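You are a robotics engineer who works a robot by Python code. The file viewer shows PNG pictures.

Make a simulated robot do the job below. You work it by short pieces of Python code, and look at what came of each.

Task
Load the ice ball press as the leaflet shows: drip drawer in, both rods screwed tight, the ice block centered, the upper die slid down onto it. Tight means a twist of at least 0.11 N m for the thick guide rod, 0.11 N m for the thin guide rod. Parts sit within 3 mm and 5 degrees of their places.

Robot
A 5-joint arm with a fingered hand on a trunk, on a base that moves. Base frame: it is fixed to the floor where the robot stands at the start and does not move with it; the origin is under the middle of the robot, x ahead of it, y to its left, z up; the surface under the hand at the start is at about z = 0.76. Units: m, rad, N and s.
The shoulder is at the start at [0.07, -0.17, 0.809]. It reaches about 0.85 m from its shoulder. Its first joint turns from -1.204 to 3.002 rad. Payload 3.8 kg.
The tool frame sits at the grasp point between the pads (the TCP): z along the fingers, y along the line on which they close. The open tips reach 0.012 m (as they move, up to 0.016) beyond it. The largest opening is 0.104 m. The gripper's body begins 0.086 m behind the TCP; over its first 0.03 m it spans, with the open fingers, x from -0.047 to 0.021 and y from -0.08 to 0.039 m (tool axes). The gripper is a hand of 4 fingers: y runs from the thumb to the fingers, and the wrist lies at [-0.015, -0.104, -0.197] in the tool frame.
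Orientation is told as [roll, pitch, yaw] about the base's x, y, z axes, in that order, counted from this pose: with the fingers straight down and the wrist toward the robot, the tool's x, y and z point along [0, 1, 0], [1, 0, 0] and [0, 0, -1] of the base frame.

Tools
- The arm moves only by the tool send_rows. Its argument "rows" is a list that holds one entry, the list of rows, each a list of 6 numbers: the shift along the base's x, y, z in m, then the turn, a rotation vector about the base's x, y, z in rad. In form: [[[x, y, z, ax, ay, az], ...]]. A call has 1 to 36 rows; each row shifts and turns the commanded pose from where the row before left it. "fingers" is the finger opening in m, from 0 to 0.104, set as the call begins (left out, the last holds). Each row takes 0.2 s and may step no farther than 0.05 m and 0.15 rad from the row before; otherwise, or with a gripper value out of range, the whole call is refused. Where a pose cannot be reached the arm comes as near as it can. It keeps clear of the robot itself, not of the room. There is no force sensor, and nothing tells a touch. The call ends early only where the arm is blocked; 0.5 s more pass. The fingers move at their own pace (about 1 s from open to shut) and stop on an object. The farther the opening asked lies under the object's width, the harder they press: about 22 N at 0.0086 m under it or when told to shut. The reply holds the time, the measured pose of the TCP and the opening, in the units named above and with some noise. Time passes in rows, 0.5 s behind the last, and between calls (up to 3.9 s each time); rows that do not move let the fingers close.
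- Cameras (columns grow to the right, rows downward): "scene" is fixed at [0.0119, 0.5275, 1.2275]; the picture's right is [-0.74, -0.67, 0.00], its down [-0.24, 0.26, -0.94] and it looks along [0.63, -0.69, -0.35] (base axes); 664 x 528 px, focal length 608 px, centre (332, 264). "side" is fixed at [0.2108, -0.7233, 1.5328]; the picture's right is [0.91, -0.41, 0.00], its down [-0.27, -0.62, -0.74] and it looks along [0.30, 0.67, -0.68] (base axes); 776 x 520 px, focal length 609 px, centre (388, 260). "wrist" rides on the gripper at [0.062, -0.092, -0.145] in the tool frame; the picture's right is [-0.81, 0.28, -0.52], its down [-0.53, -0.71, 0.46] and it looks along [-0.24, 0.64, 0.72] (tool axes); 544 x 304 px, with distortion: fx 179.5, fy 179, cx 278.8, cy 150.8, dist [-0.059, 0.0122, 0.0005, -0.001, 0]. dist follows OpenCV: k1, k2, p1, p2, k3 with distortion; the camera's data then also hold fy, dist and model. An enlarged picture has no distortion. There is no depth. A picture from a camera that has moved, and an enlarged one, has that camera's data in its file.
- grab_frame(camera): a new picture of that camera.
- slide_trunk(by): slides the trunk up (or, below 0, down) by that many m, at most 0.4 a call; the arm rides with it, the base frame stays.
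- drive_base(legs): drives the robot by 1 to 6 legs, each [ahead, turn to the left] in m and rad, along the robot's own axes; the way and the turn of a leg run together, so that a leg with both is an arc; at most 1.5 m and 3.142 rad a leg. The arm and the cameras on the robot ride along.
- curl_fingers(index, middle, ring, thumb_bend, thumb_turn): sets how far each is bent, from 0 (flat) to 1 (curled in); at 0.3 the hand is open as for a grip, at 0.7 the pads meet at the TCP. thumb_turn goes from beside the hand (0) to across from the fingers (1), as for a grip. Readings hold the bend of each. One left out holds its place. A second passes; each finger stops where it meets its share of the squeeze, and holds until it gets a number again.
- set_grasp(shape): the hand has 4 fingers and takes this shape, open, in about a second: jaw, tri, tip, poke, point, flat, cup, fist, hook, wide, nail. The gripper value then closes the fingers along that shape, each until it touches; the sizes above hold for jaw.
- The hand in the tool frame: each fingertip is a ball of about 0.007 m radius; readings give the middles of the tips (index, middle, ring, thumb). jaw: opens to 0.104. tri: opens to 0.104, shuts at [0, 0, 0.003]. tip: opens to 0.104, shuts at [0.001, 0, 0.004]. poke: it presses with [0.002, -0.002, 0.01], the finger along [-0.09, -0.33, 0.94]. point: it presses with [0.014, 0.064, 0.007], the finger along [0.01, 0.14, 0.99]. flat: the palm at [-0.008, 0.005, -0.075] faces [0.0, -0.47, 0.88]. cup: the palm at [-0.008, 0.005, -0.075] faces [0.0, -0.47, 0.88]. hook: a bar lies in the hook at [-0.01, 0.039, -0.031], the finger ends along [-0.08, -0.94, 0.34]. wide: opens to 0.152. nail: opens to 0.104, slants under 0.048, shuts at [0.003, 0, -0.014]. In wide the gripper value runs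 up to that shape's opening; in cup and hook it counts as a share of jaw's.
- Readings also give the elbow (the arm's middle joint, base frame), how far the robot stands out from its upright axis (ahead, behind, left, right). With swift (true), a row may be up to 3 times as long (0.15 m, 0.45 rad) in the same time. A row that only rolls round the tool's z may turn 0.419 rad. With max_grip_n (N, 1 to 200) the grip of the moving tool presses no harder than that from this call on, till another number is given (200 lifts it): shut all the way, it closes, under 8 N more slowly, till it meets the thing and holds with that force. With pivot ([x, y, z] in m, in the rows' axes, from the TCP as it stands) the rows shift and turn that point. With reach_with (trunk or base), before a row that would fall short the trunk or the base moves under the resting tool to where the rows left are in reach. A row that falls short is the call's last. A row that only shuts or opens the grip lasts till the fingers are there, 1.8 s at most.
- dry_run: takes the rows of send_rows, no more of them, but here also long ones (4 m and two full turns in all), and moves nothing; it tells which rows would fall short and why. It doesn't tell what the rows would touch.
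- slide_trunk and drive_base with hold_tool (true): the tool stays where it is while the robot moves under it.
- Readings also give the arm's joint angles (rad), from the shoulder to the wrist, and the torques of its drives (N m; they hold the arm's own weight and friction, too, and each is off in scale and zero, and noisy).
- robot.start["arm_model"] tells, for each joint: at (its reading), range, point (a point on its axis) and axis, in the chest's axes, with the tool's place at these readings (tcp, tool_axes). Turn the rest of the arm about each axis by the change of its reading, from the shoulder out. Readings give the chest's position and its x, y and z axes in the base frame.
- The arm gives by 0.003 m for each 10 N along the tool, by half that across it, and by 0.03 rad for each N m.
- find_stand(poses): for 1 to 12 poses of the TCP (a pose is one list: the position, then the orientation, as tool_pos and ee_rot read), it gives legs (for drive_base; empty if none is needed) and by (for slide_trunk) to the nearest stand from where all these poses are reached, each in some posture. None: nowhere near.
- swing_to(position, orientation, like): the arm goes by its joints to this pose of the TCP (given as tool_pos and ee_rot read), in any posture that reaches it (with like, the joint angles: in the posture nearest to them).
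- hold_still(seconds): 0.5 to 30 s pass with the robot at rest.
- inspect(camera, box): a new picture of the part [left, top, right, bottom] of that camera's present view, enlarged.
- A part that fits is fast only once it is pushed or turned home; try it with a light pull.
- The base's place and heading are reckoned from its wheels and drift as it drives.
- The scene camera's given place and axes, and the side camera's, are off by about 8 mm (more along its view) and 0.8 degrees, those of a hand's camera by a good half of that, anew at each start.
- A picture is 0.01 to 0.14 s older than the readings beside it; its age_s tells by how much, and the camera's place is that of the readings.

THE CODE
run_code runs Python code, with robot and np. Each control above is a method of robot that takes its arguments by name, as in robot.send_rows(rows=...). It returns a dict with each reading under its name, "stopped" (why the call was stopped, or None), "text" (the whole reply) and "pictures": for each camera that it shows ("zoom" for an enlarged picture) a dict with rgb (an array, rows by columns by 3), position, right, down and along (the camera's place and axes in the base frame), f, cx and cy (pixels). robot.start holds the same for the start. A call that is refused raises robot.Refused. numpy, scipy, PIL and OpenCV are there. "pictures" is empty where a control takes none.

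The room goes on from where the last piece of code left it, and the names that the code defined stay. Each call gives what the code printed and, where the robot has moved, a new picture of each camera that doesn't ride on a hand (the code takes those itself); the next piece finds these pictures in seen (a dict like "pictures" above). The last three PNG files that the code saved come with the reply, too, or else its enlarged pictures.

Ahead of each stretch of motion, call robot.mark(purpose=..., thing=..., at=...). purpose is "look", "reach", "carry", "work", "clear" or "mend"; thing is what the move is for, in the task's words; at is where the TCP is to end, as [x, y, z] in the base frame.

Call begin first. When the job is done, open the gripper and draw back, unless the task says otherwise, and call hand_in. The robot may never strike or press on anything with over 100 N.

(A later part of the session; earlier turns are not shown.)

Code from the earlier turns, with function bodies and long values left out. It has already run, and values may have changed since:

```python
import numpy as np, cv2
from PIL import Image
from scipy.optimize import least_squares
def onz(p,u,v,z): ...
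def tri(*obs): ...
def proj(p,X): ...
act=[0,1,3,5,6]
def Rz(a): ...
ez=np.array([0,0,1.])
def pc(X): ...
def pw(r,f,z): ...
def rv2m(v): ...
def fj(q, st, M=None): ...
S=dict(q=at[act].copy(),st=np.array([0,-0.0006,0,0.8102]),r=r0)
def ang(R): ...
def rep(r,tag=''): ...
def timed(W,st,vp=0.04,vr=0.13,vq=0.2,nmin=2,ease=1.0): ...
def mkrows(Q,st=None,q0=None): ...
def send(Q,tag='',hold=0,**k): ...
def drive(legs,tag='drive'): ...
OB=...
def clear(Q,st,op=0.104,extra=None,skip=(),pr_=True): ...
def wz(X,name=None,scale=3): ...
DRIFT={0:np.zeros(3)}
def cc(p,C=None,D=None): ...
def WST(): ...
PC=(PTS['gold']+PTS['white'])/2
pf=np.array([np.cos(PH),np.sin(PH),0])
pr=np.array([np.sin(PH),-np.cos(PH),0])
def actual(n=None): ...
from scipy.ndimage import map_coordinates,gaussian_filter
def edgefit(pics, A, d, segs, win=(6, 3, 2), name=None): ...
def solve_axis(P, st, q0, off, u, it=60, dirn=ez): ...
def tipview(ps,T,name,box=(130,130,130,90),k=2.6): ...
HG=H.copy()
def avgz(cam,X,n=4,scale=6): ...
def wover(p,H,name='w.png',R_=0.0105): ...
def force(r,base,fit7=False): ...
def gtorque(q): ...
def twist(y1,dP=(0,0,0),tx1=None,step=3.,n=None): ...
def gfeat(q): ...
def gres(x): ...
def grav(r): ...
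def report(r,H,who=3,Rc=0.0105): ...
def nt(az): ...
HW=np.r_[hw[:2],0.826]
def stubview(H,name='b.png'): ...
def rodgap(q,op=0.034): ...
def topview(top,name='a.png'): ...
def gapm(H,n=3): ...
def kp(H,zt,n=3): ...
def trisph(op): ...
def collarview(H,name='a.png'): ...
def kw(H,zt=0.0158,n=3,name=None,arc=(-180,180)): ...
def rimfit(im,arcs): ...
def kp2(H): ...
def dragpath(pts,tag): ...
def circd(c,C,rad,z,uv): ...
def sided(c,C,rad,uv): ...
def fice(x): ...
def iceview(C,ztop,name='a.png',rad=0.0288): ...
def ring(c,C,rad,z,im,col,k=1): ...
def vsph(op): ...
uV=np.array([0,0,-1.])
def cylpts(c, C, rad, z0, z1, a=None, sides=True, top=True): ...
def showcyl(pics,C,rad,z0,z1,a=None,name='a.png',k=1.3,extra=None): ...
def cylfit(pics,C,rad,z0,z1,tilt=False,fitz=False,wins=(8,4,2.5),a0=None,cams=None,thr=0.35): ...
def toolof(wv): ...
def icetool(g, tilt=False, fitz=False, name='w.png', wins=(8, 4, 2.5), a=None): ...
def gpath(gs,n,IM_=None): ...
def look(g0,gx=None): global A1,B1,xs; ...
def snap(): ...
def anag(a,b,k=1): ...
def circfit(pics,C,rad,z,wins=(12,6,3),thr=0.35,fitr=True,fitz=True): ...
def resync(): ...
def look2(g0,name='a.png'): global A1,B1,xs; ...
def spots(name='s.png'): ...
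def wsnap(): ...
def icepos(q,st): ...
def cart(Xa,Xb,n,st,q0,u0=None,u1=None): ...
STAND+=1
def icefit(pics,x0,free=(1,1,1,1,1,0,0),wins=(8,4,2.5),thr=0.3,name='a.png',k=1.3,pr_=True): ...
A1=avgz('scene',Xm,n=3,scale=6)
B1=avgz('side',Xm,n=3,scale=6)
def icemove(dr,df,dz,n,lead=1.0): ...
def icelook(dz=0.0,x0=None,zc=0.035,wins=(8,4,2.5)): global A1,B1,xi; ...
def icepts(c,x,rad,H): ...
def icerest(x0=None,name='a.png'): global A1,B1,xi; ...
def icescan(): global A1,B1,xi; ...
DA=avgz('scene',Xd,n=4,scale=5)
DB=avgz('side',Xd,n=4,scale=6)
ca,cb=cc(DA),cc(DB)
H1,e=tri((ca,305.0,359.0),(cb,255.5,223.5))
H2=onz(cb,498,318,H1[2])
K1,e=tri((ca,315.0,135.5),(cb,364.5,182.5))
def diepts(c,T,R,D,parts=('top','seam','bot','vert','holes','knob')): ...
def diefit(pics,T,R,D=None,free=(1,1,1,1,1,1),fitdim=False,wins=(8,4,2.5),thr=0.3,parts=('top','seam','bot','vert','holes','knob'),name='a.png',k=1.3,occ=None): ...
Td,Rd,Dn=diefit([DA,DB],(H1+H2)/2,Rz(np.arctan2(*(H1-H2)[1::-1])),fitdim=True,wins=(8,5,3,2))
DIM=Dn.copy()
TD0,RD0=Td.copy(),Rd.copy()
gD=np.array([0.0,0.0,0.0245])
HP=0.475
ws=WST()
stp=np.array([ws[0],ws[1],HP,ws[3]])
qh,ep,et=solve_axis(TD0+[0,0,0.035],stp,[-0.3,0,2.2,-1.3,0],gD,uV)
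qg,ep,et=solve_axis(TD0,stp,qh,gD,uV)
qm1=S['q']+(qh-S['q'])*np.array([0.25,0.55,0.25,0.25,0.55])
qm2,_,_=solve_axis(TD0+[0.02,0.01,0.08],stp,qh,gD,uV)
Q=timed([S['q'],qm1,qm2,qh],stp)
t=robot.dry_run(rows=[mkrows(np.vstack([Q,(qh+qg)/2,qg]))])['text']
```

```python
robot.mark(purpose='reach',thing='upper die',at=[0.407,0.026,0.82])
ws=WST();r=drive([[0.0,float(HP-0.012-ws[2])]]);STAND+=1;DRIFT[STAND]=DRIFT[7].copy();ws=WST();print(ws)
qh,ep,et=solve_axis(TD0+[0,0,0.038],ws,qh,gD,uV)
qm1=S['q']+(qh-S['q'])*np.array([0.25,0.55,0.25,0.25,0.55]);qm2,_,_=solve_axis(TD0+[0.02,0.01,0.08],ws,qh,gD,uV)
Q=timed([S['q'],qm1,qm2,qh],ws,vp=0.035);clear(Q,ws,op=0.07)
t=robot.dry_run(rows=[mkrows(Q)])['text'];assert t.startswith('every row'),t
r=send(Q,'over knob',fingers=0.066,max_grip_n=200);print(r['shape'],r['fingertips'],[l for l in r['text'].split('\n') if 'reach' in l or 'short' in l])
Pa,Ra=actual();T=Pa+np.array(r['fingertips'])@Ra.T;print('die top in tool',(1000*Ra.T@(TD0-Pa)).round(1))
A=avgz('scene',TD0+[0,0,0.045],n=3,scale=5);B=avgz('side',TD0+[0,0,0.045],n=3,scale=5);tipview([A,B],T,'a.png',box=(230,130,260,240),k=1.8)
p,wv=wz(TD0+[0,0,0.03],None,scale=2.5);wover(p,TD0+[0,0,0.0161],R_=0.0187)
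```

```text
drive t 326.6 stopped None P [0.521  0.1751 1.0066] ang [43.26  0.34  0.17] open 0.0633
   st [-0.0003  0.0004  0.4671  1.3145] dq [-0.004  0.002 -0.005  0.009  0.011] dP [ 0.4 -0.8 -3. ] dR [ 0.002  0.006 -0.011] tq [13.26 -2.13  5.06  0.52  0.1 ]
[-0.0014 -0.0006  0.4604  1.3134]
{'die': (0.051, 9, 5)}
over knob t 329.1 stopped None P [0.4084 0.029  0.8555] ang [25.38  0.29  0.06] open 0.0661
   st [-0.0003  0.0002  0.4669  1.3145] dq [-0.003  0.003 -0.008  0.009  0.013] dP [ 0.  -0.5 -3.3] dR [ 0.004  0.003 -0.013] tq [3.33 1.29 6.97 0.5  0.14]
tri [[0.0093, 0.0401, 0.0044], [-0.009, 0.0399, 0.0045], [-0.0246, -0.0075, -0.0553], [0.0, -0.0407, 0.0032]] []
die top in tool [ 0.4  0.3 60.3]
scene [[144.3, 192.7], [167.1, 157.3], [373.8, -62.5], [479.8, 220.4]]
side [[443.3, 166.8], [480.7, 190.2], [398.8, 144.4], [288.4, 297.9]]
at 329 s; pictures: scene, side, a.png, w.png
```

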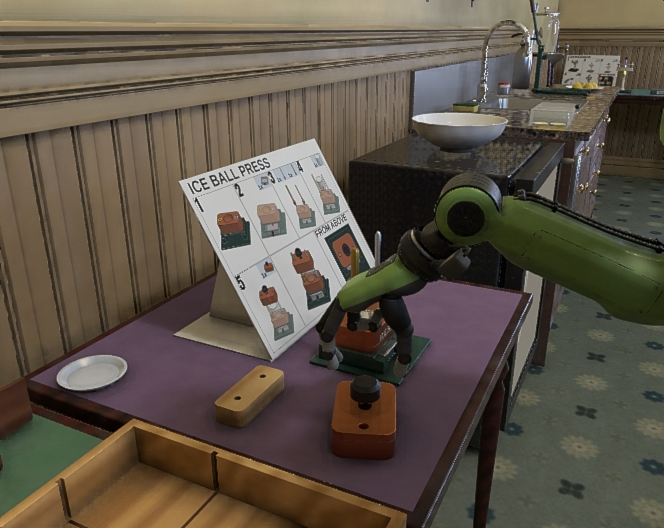

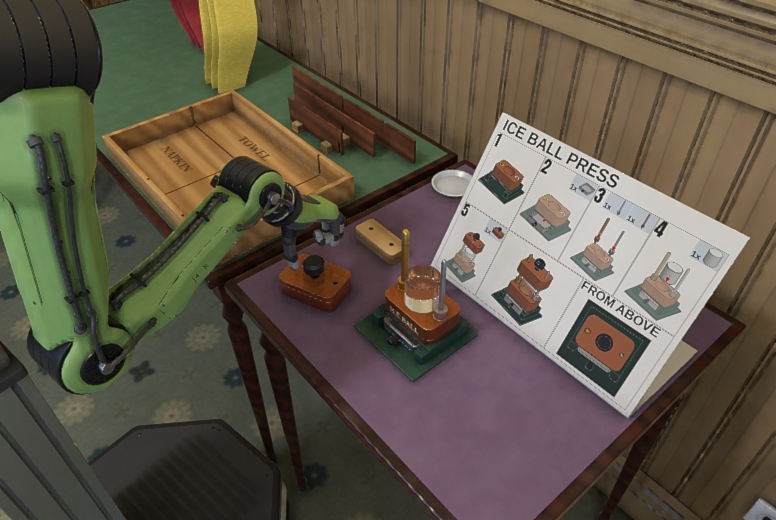

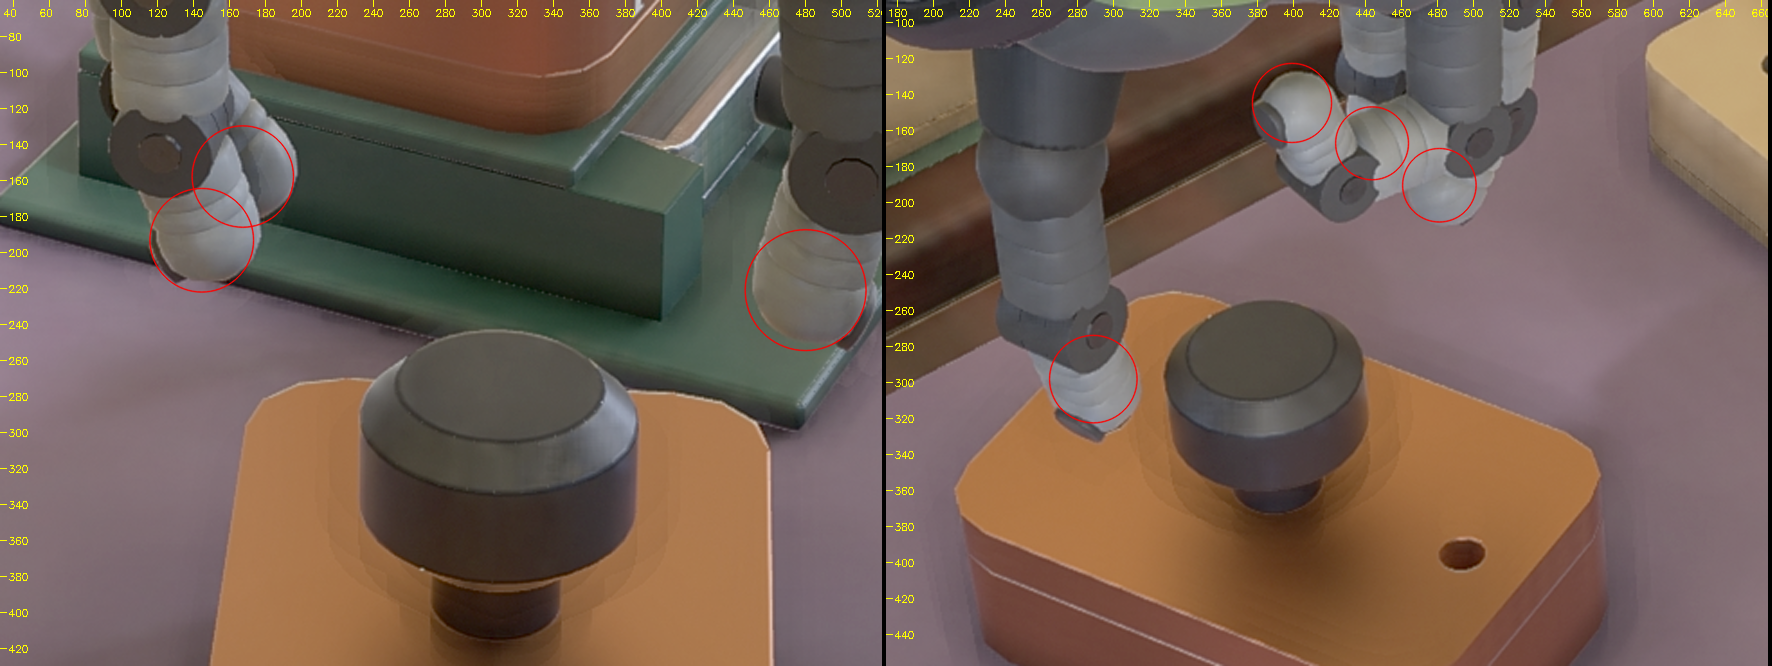

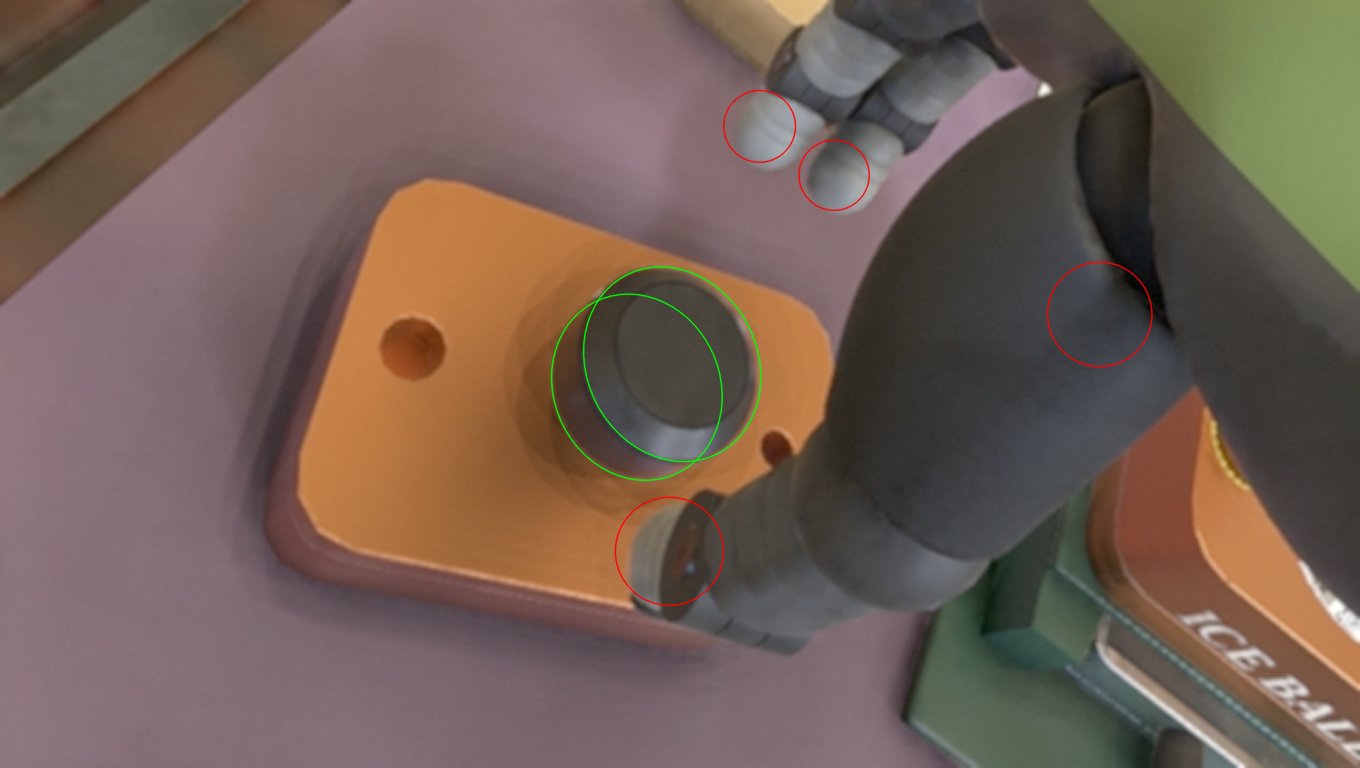

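```python
def diemove(dx,n,dyaw=None):
    ws=WST();p_,R_,_,_=fj(S['q'],ws);X0=p_+R_@gD;t=np.arange(1,n+1)/n;u=t*t*(3-2*t);Q=[];q=S['q']
    for a in u:
        q,ep,et=solve_axis(X0+a*np.array(dx),ws,q,gD,uD);assert np.linalg.norm(ep)<3e-4 and et<0.2,(ep,et);Q.append(q)
    return np.array(Q)
uD=uV.copy()
Q=diemove([0,0,-0.0355],4)
r=send(Q,'round knob');print([l for l in r['text'].split('\n') if 'reach' in l or 'short' in l]);F0=np.array(r['joint torques'])[act]-grav(r)
Pa,Ra=actual();g_=Ra.T@(TD0-Pa);print('die top in tool',(1000*g_).round(1));assert abs(g_[2]-0.0248)<0.003 and np.abs(g_[:2]).max()<0.003
r=robot.send_rows(rows=[[[0.]*6]*2],fingers=0.0);rep(r,'grip');print(r['fingertips'],r['bend'],force(r,grav(r)))
def dielook(T,R,zc=0.0,name='a.png',wins=(10,6,3,2),parts=('top','seam','bot','vert','holes'),sc=(5,6)):
    global DA,DB,Td,Rd
    DA=avgz('scene',T+[0,0,zc],n=3,scale=sc[0]);DB=avgz('side',T+[0,0,zc],n=3,scale=sc[1])
    Pa,Ra=actual();H=trisph(S['r']['opening']);C=Pa+H[:,:3]@Ra.T
    def occ(c,uv):
        cu=proj(c,C);rr=H[:,3]*c['f']/((C-c['position'])@c['along'])+3
        return (np.linalg.norm(uv[:,None]-cu[None],axis=2)<rr).any(1)
    Td,Rd,_=diefit([DA,DB],T,R,wins=wins,parts=parts,name=name,occ=occ)
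    print('  die top in tool',(1000*Ra.T@(Td-Pa)).round(1),'up in tool',np.degrees(Ra.T@Rd[:,2])[:2].round(2))
dielook(TD0,RD0)
```

```text
round knob t 330.3 stopped None P [0.4089 0.0296 0.8205] ang [25.38  0.29  0.06] open 0.0661
   st [-0.0003  0.0002  0.4669  1.3145] dq [-0.002  0.002 -0.007  0.006  0.014] dP [ 0.5  0.1 -2.8] dR [ 0.004  0.003 -0.014] tq [2.55 1.47 6.66 0.63 0.15]
[]
die top in tool [ 0.2 -0.4 25.3]
grip t 332.4 stopped None P [0.4092 0.0283 0.8208] ang [25.38  0.29  0.06] open 0.0293
   st [0.0001 0.0002 0.4668 1.3145] dq [ 0.     0.004 -0.007  0.006  0.014] dP [ 0.4 -1.1 -2.5] dR [ 0.004  0.003 -0.014] tq [2.02 0.85 6.71 0.29 0.18]
[[0.009, 0.0228, 0.004], [-0.0093, 0.0195, 0.0039], [-0.0253, -0.0071, -0.0592], [-0.0003, -0.0225, 0.003]] [0.58, 0.6, 0.97, 0.58, 1.0] (array([-1.54 ,  0.361, -0.57 ]), array([ 0.07, -0.36,  0.01,  0.01, -0.04]))
  die n [111, 147] med 0.47 top [0.4075 0.026  0.7952] axis 127.43 tilt r,f [ 0.45 -0.22]
  die top in tool [ 1.5 -0.1 25.6] up in tool [-0.12 -0.35]
at 332 s; pictures: scene, side, a.png
```

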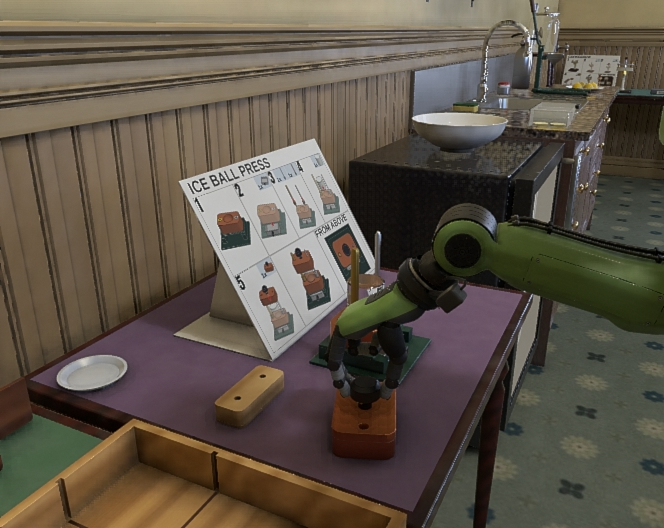

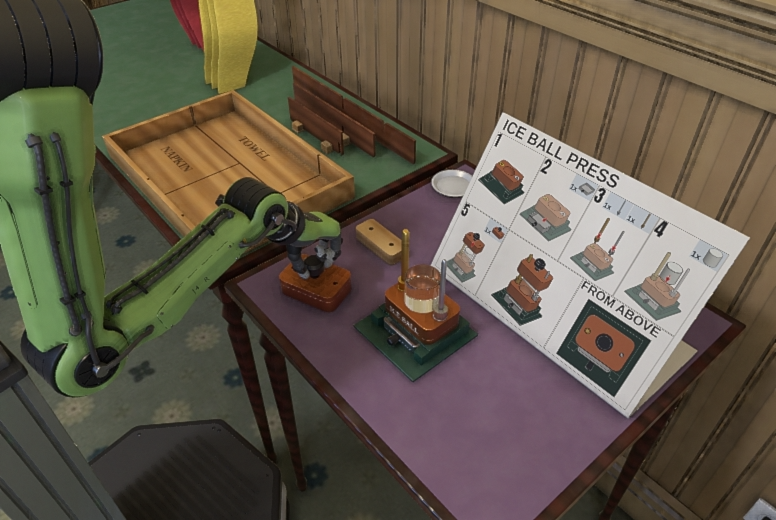

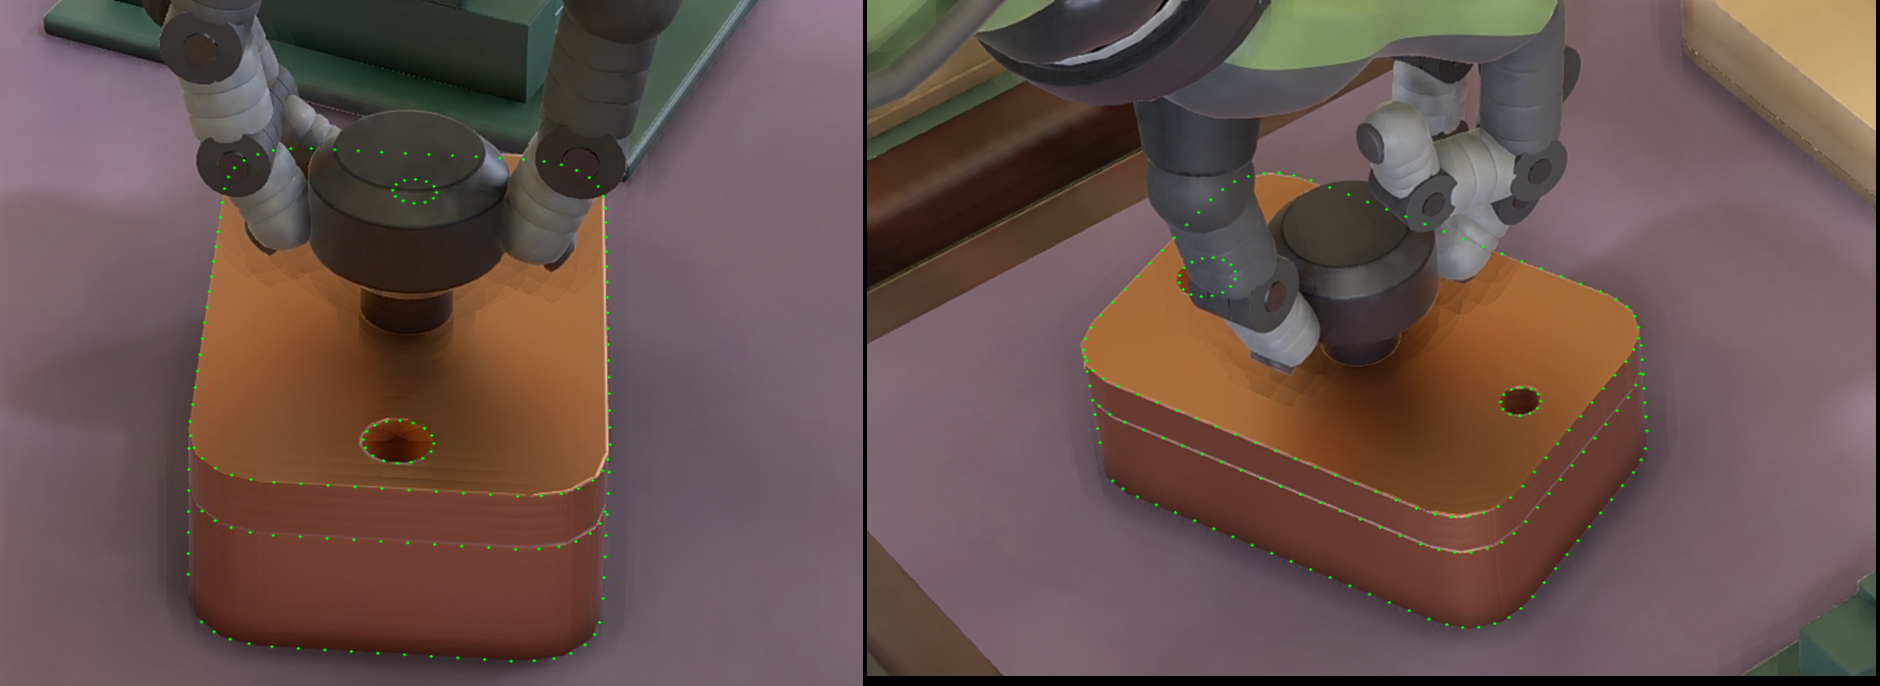

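```python
Q=diemove([0,0,0.015],4);robot.mark(purpose='carry',thing='upper die',at=[float(x) for x in fj(Q[-1],WST())[0].round(3)])
P0=actual()[0];r=send(Q,'lift');print(r['fingertips'],r['bend'],force(r,grav(r)),force(r,grav(r)+F0))
dielook(Td+actual()[0]-P0,Rd,wins=(14,8,4,2.5))
```

```text
lift t 333.6 stopped None P [0.4084 0.0284 0.8347] ang [25.38  0.29  0.11] open 0.028
   st [0.0004 0.0002 0.4669 1.3145] dq [-0.004  0.003 -0.007  0.009  0.016] dP [-0.7 -1.1 -3.6] dR [ 0.004  0.004 -0.013] tq [5.41 1.33 9.4  1.4  0.25]
[[0.009, 0.0228, 0.004], [-0.0079, 0.0204, 0.0044], [-0.0252, -0.0031, -0.0666], [-0.0003, -0.0225, 0.003]] [0.58, 0.61, 1.0, 0.57, 1.0] (array([1.186, 0.605, 5.567]), array([-0.19, -0.54,  0.03,  0.05, -0.05])) (array([0.101, 0.622, 7.171]), array([-0.45, -0.1 ,  0.03,  0.05, -0.01]))
  die n [109, 158] med 0.66 top [0.4059 0.0254 0.8084] axis 128.21 tilt r,f [-0.61  0.27]
  die top in tool [ 1.2 -1.  26.3] up in tool [0.85 0.25]
at 334 s; pictures: scene, side, a.png
```

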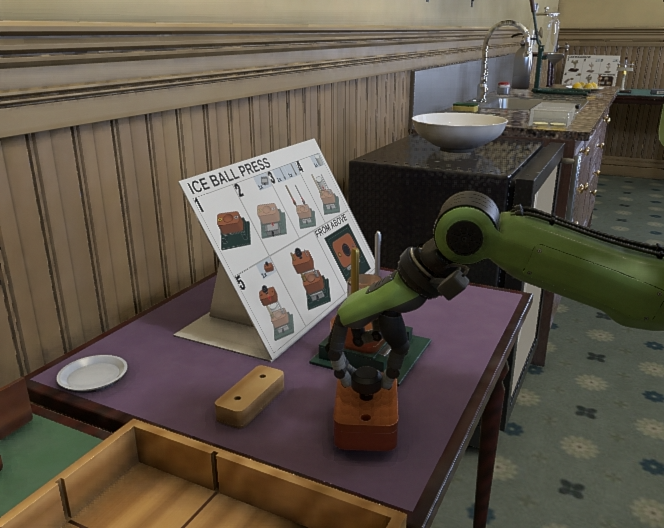

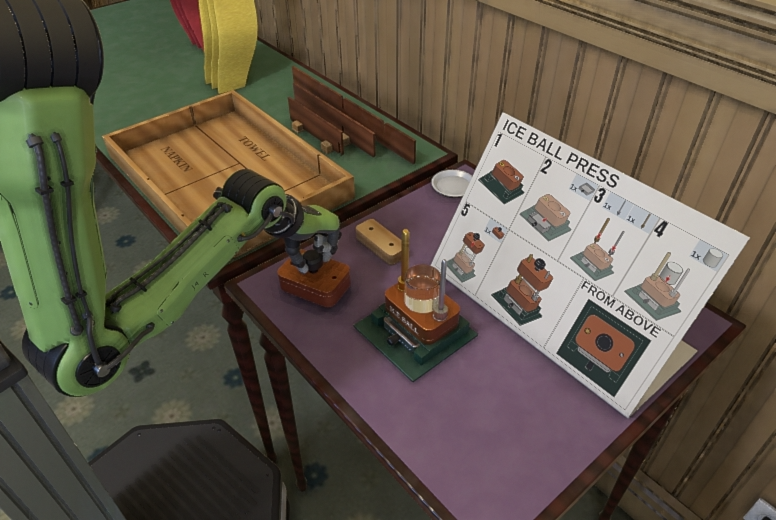

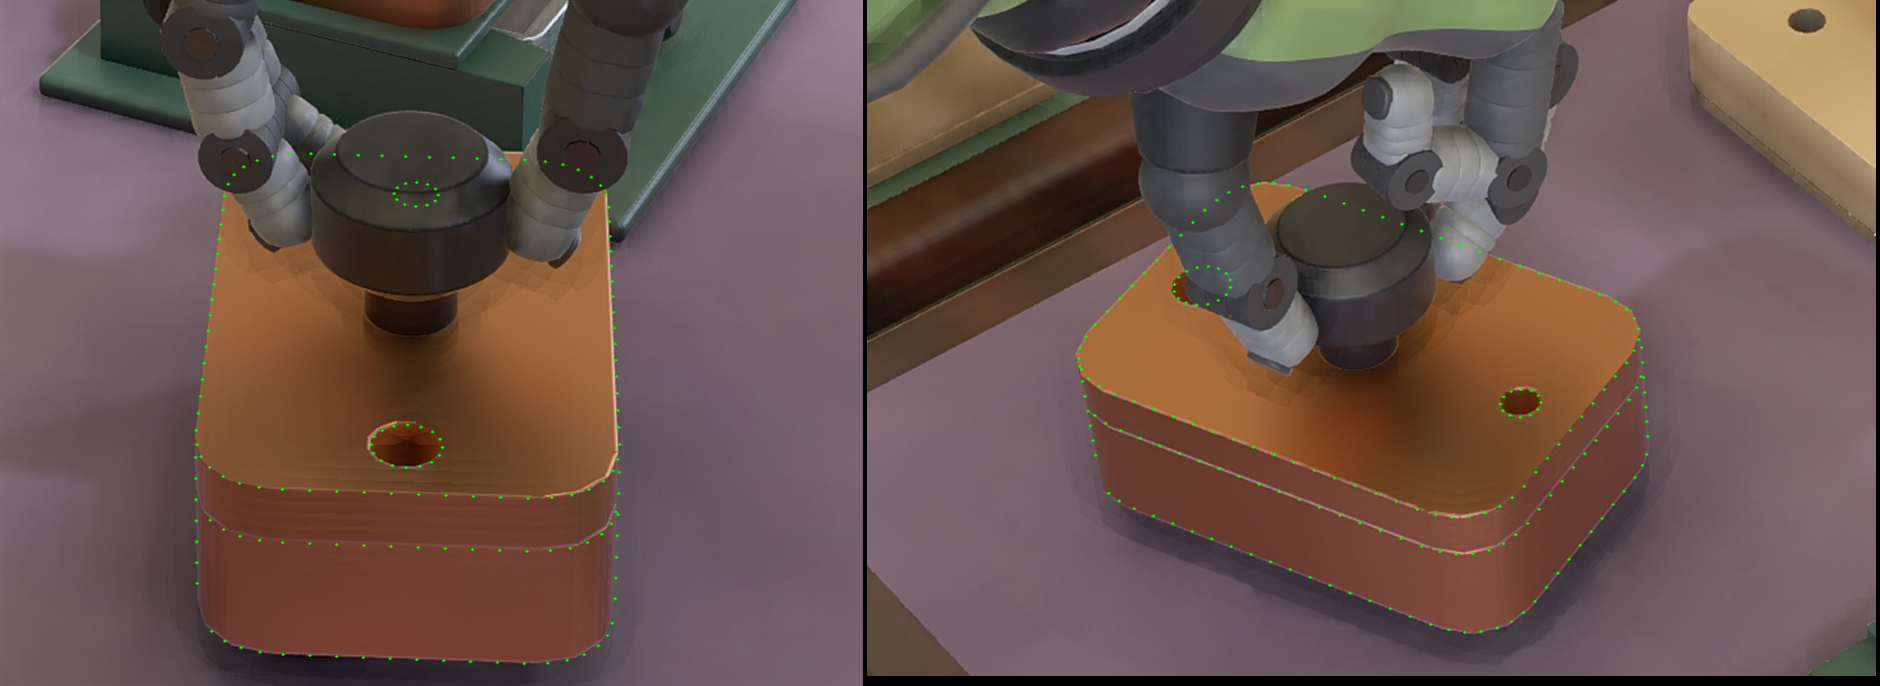

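```python
def diemodel(bias=(0.45,-0.22)):
    # the held die in the frame of my commanded pose
    global gD,uD,aD
    ws=WST();p_,R_,_,_=fj(S['q'],ws);up=Rd[:,2]-np.radians(bias[0])*pr-np.radians(bias[1])*pf
    gD=R_.T@(Td-p_);uD=R_.T@up/np.linalg.norm(up);aD=R_.T@Rd[:,0];print('gD',(1000*gD).round(1),'uD',np.degrees(uD[:2]).round(2))
diemodel();ws=WST();AX=np.degrees(np.arctan2(*(HG-HW)[1::-1]));XT=np.r_[PC[:2],0.9445+0.0356+0.016]
def axisat(q,st):a=fj(q,st)[1]@aD;return np.degrees(np.arctan2(a[1],a[0]))
hs=np.linspace(-0.08,0.1,7);ax=[]
for h in hs:
    st=np.array([ws[0],ws[1],h,ws[3]]);q,ep,et=solve_axis(XT-[0,0,0.012],st,[0.4,0,2.05,-1.8,0],gD,uD);ax.append(axisat(q,st))
H2=np.interp(-AX,-np.array(ax),hs);st2=np.array([ws[0],ws[1],H2,ws[3]]);qf,ep,et=solve_axis(XT,st2,q,gD,uD);print(AX,np.round(ax,1),H2,qf.round(3),ep,et)
p_,R_,_,_=fj(qf,ws);Xb=p_+R_@gD;p_,R_,_,_=fj(S['q'],ws);Xa=p_+R_@gD;print(Xa,Xb)
n=14;t=np.arange(1,n+1)/n;u=t*t*(3-2*t);Q=[];q=S['q'];u0=R_.T@ez
for s in u:
    X=Xa+(Xb-Xa)*np.array([s**1.35,s**1.35,s**0.9]);uu=u0+(uD-u0)*min(1,2*s);q,ep,et=solve_axis(X,ws,q,gD,uu/np.linalg.norm(uu));assert np.linalg.norm(ep)<3e-4,(s,ep,q);Q.append(q)
Q=np.array(Q);print(Q.min(0).round(2),Q.max(0).round(2))
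DIES=np.array([np.r_[gD+aD*x+np.cross(-ez,aD)*y+[0,0,0.018],0.02] for x in(-0.038,0,0.038) for y in(-0.02,0.02)])
clear(Q,ws,op=0.03,extra=DIES,skip=('die',));clear([qf]*14,np.array([[ws[0],ws[1],h,ws[3]] for h in np.linspace(ws[2],H2,14)]),op=0.03,extra=DIES,skip=('die',))
t=robot.dry_run(rows=[mkrows(Q)])['text'];print(t[:200]);assert t.startswith('every row')
robot.mark(purpose='carry',thing='upper die',at=[float(x) for x in fj(qf,st2)[0].round(3)])
r=send(Q,'up');print(r['fingertips'],force(r,grav(r)),[l for l in r['text'].split('\n') if 'reach' in l or 'short' in l])
def dieguess():
    p_,R_,_,_=fj(S['q'],WST());a=R_@aD;u_=R_@uD;a-=u_*(a@u_);a/=np.linalg.norm(a);return p_+R_@gD,np.c_[a,np.cross(u_,a),u_]
dielook(*dieguess(),zc=-0.01,wins=(16,10,5,2.5),sc=(4.5,6))
```

```text
gD [ 0.2 -1.6 28.8] uD [0.96 0.67]
105.98172895531553 [111.  109.2 107.4 105.5 103.6 101.7  99.7] 0.0023202265247101936 [ 0.42  -0.052  2.057 -1.821 -0.05 ] [-0.  0. -0.] 0.0
[0.4059 0.0254 0.8084] [0.5389 0.1199 0.9961]
[-0.31 -0.05  2.06 -1.82 -0.05] [ 0.42  0.01  2.28 -1.23  0.02]
{'table': (0.014, 0, 29), 'rails': (0.069, 0, 25)}
{'thick': (0.014, 11, 27), 'thin': (0.017, 13, 25), 'ice': (0.078, 13, 27)}
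every row is in reach
fingertips at the last pose, as now bent (base frame): [[0.556, 0.143, 1.02], [0.562, 0.127, 1.019], [0.55, 0.098, 1.089], [0.521, 0.112, 1.02]]
up t 337.6 stopped None P [0.5424 0.1232 1.0234] ang [29.58  1.26 -0.63] open 0.0279
   st [0.0006 0.0007 0.4669 1.3137] dq [-0.008  0.003  0.001  0.009  0.015] dP [ 0.9 -1.6 -1.8] dR [ 0.004  0.003 -0.011] tq [16.08 -0.49  8.26  1.32  0.15]
[[0.009, 0.0228, 0.004], [-0.0079, 0.0204, 0.0044], [-0.0253, -0.0042, -0.0646], [-0.0003, -0.0225, 0.003]] (array([-1.215, -0.972,  9.196]), array([ 0.15,  0.35, -0.06, -0.03,  0.04])) []
  die n [126, 176] med 0.79 top [0.541  0.1195 0.997 ] axis 132.79 tilt r,f [-0.96 -0.58]
  die top in tool [ 0.8 -0.8 26.4] up in tool [2.32 0.28]
at 338 s; pictures: scene, side, a.png
```

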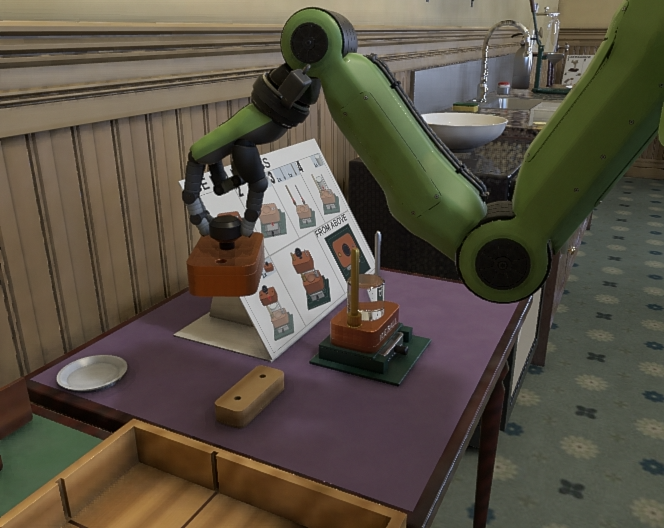

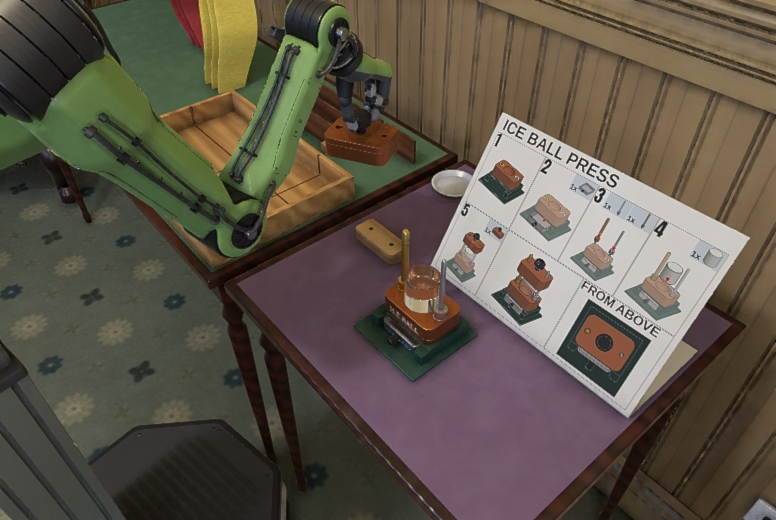

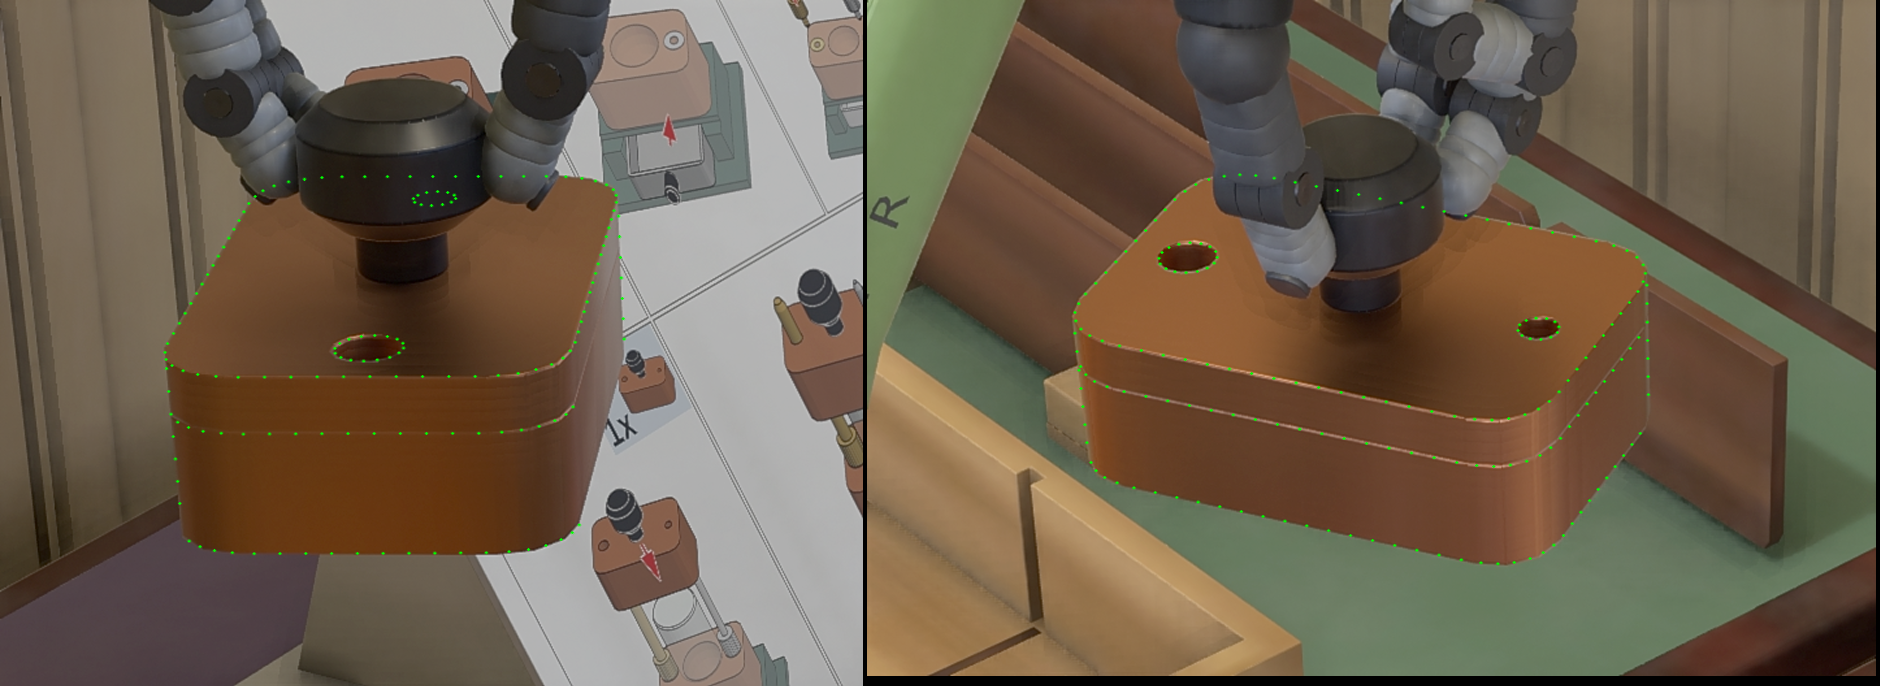

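```python
diemodel();ws=WST();ax=[]
for h in hs:
    st=np.array([ws[0],ws[1],h,ws[3]]);q,ep,et=solve_axis(XT-[0,0,0.012],st,[0.4,0,2.05,-1.8,0],gD,uD);ax.append(axisat(q,st))
H2=np.interp(-AX,-np.array(ax),hs);print(H2)
r=drive([[0.0,float((H2-ws[2])/1.008)]]);STAND+=1;DRIFT[STAND]=DRIFT[STAND-1]+np.array([0.0009,0.0002,0.0085]);print(WST(),r['fingertips'])
dielook(*dieguess(),zc=-0.025,wins=(20,12,6,3,2),sc=(5,6));print(pc(Td).round(1))
```

```text
gD [-1.2 -0.  27.9] uD [2.41 0.65]
-0.023350294507086606
drive t 339.6 stopped None P [ 0.5333 -0.1512  1.0223] ang [ 0.82  1.26 -0.63] open 0.028
   st [ 0.0008  0.0006 -0.033   1.3137] dq [-0.008  0.003  0.001  0.009  0.015] dP [-1.8 -1.5 -2.9] dR [ 0.005  0.001 -0.014] tq [16.    0.58  7.    1.36  0.17]
[ 0.0006 -0.0002 -0.0312  1.3134] [[0.009, 0.0228, 0.004], [-0.0087, 0.0184, 0.0032], [-0.0253, -0.0042, -0.0646], [-0.0003, -0.0225, 0.003]]
  die n [140, 144] med 0.51 top [ 0.5338 -0.1518  0.9969] axis 103.42 tilt r,f [-1.24 -0.61]
  die top in tool [-1.3  0.2 25.3] up in tool [ 2.29 -0.28]
[ 18.9  -8.2 996.9]
at 340 s; pictures: scene, side, a.png
```

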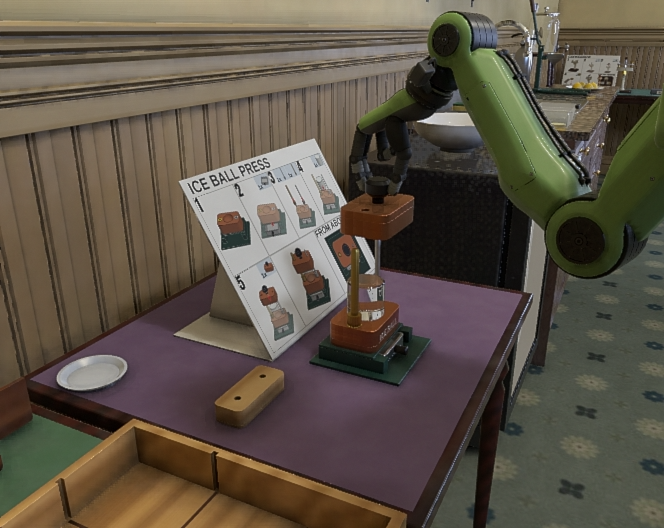

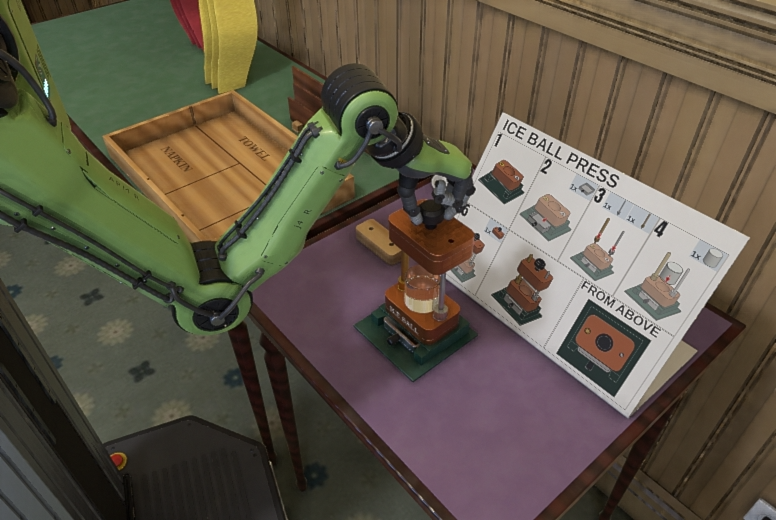

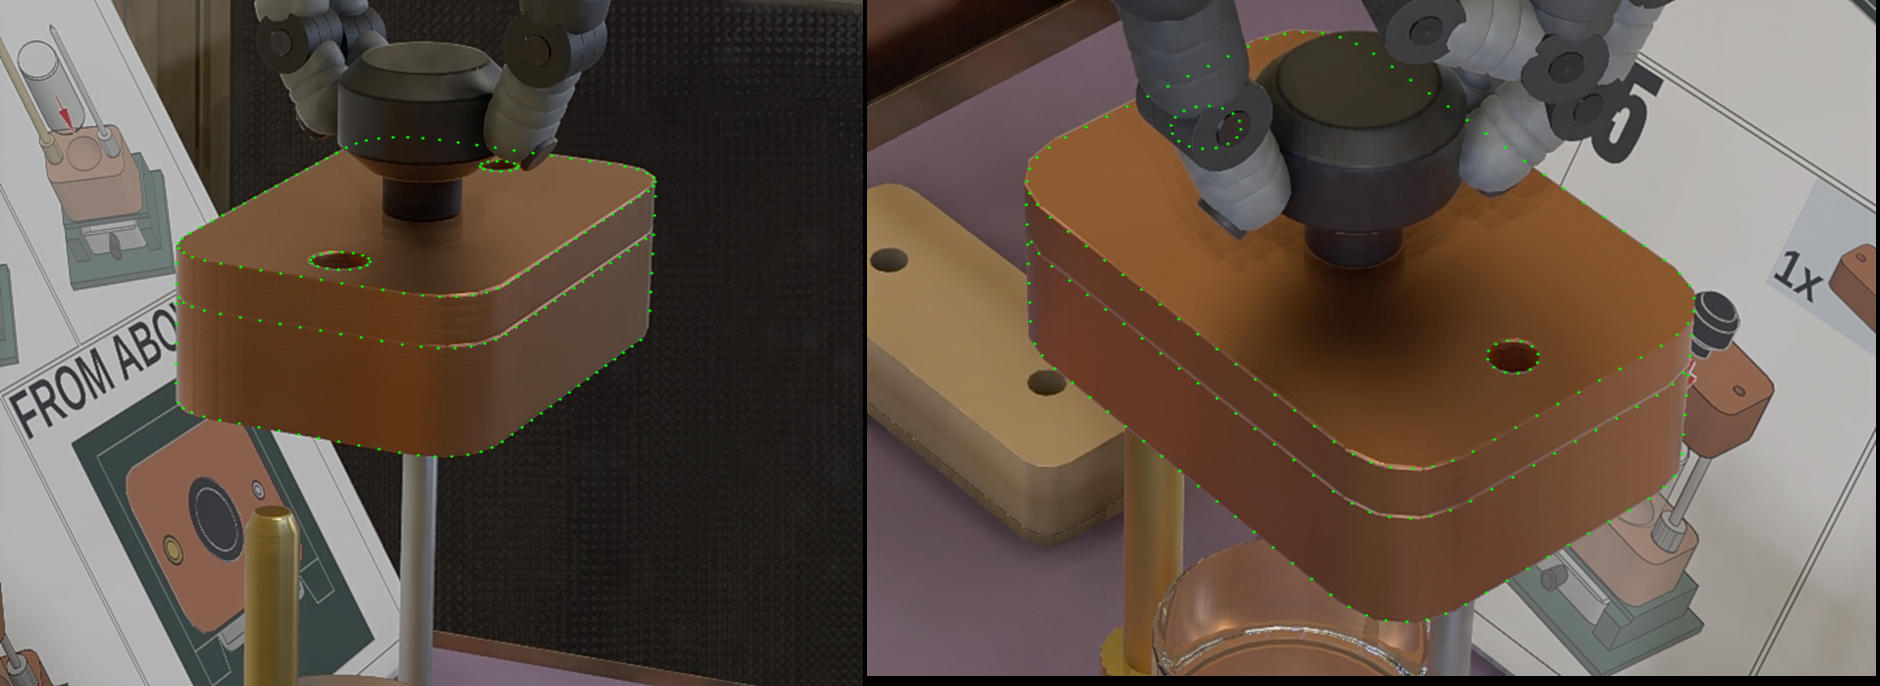

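```python
RA=avgz('scene',pw(0,0,0.895),n=3,scale=5);ROD=[]
for Hh,rr in((HG,0.0059),(HW,0.004)):
    a,d=edgefit([RA,A1,B1],Hh,ez,[(rr,0.02,0.108)],win=(4,2),name='r.png');top=a+d*(0.942-a[2])/d[2];ROD.append((top,d));print(pc(a).round(1),pc(top).round(1),np.degrees([d@pr,d@pf]).round(2))
RT=(ROD[0][0]+ROD[1][0])/2;AXT=np.degrees(np.arctan2(*(ROD[0][0]-ROD[1][0])[1::-1]));print(pc(RT),AXT,np.linalg.norm(ROD[0][0]-ROD[1][0]))
def holes():
    for i,sg in enumerate((1,-1)):
        b=Td+Rd@np.array([sg*DIM[5],0,-DIM[3]]);t=Td+Rd@np.array([sg*DIM[5],0,0]);top,d=ROD[i];ax_=top+d*(b[2]-top[2])
        print('  ',('thick','thin')[i],'hole mouth off the rod (r,f)',(pc(b)-pc(ax_))[:2].round(1),'z',round(1000*b[2],1),'| top of hole',(pc(t)-pc(top+d*(t[2]-top[2])))[:2].round(1))
holes()
```

```text
edge fit n [81, 82, 62] med 0.48
[-42.1   0.1 826. ] [-42.4   0.2 942. ] [-0.14  0.03]
edge fit n [65, 37, 73] med 0.26
[ 42.4  -0.1 826. ] [ 41.7   0.1 942. ] [-0.32  0.1 ]
[ -0.345    0.1385 942.    ] 105.90821645383583 0.08411089265634714
   thick hole mouth off the rod (r,f) [20.2 -6.1] z 960.4 | top of hole [19.6 -6.5]
   thin hole mouth off the rod (r,f) [19.9 -9.8] z 962.2 | top of hole [ 19.3 -10.3]
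at 340 s; pictures: none, as the robot has not moved
```

```python
def diesolve(Xb,axis,q0,wlean=0.15):
    # underside's centre at Xb, long axis along 'axis' (deg), pitch level, lean as small as that allows
    ws=WST();gb=gD+np.array([0,0,0])-uD*DIM[3]
    def f(q):
        p_,R_,_,_=fj(q,ws);a=R_@aD;u_=R_@uD
        return np.r_[1000*(p_+R_@gb-Xb),np.degrees(np.arctan2(a[1],a[0]))-axis,np.degrees(u_@pf),wlean*np.degrees(u_@pr)]
    s=least_squares(f,q0,x_scale=0.01);return s.x,f(s.x)/np.r_[1,1,1,1,1,wlean]
diemodel(bias=(-0.23,0.07))
qe,res=diesolve(np.r_[RT[:2],0.9505],AXT,S['q']);print(qe.round(3),res.round(2),ang(fj(qe,WST())[1]))
n=5;t=np.arange(1,n+1)/n;Q=[S['q']+(qe-S['q'])*(x*x*(3-2*x)) for x in t]
t=robot.dry_run(rows=[mkrows(Q+[qe+np.array([-0.02,0,0,0.02,0])])])['text'];print(t[:200]);assert t.startswith('every row')
robot.mark(purpose='carry',thing='upper die',at=[float(x) for x in fj(qe,WST())[0].round(3)])
r=send(Q,'over rods');print(r['fingertips'],force(r,grav(r)))
dielook(*dieguess(),zc=-0.025,wins=(16,10,5,3,2),sc=(5,6));holes()
```

```text
gD [-2.7 -1.7 27.9] uD [ 1.77 -0.24]
[ 0.415 -0.096  2.015 -1.796 -0.081] [ 0.   -0.   -0.    0.01 -0.    0.51] [4.16 2.27 0.34]
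every row is in reach
fingertips at the last pose, as now bent (base frame): [[0.558, -0.121, 1.001], [0.555, -0.14, 1.0], [0.534, -0.16, 1.069], [0.513, -0.133, 1.002]]
over rods t 341.0 stopped None P [ 0.5386 -0.1312  1.0124] ang [3.37 2.64 0.29] open 0.028
   st [ 0.0006  0.0002 -0.0322  1.3137] dq [-0.007  0.003 -0.001  0.009  0.015] dP [ 0.4 -1.4 -2. ] dR [ 0.006 -0.001 -0.013] tq [16.31 -0.9   7.74  1.29  0.25]
[[0.009, 0.0228, 0.004], [-0.0087, 0.0184, 0.0032], [-0.0253, -0.0042, -0.0646], [-0.0003, -0.0225, 0.003]] (array([-0.119,  0.408,  7.533]), array([-0.33, -0.24,  0.12,  0.04, -0.03]))
  die n [151, 146] med 0.47 top [ 0.5368 -0.1315  0.9863] axis 106.14 tilt r,f [0.07 0.34]
  die top in tool [-1.6 -1.8 26.1] up in tool [2.64 0.06]
   thick hole mouth off the rod (r,f) [ 0.6 -0.3] z 950.7 | top of hole [ 0.8 -0.1]
   thin hole mouth off the rod (r,f) [0.3 0. ] z 950.6 | top of hole [0.6 0.2]
at 341 s; pictures: scene, side, a.png
```

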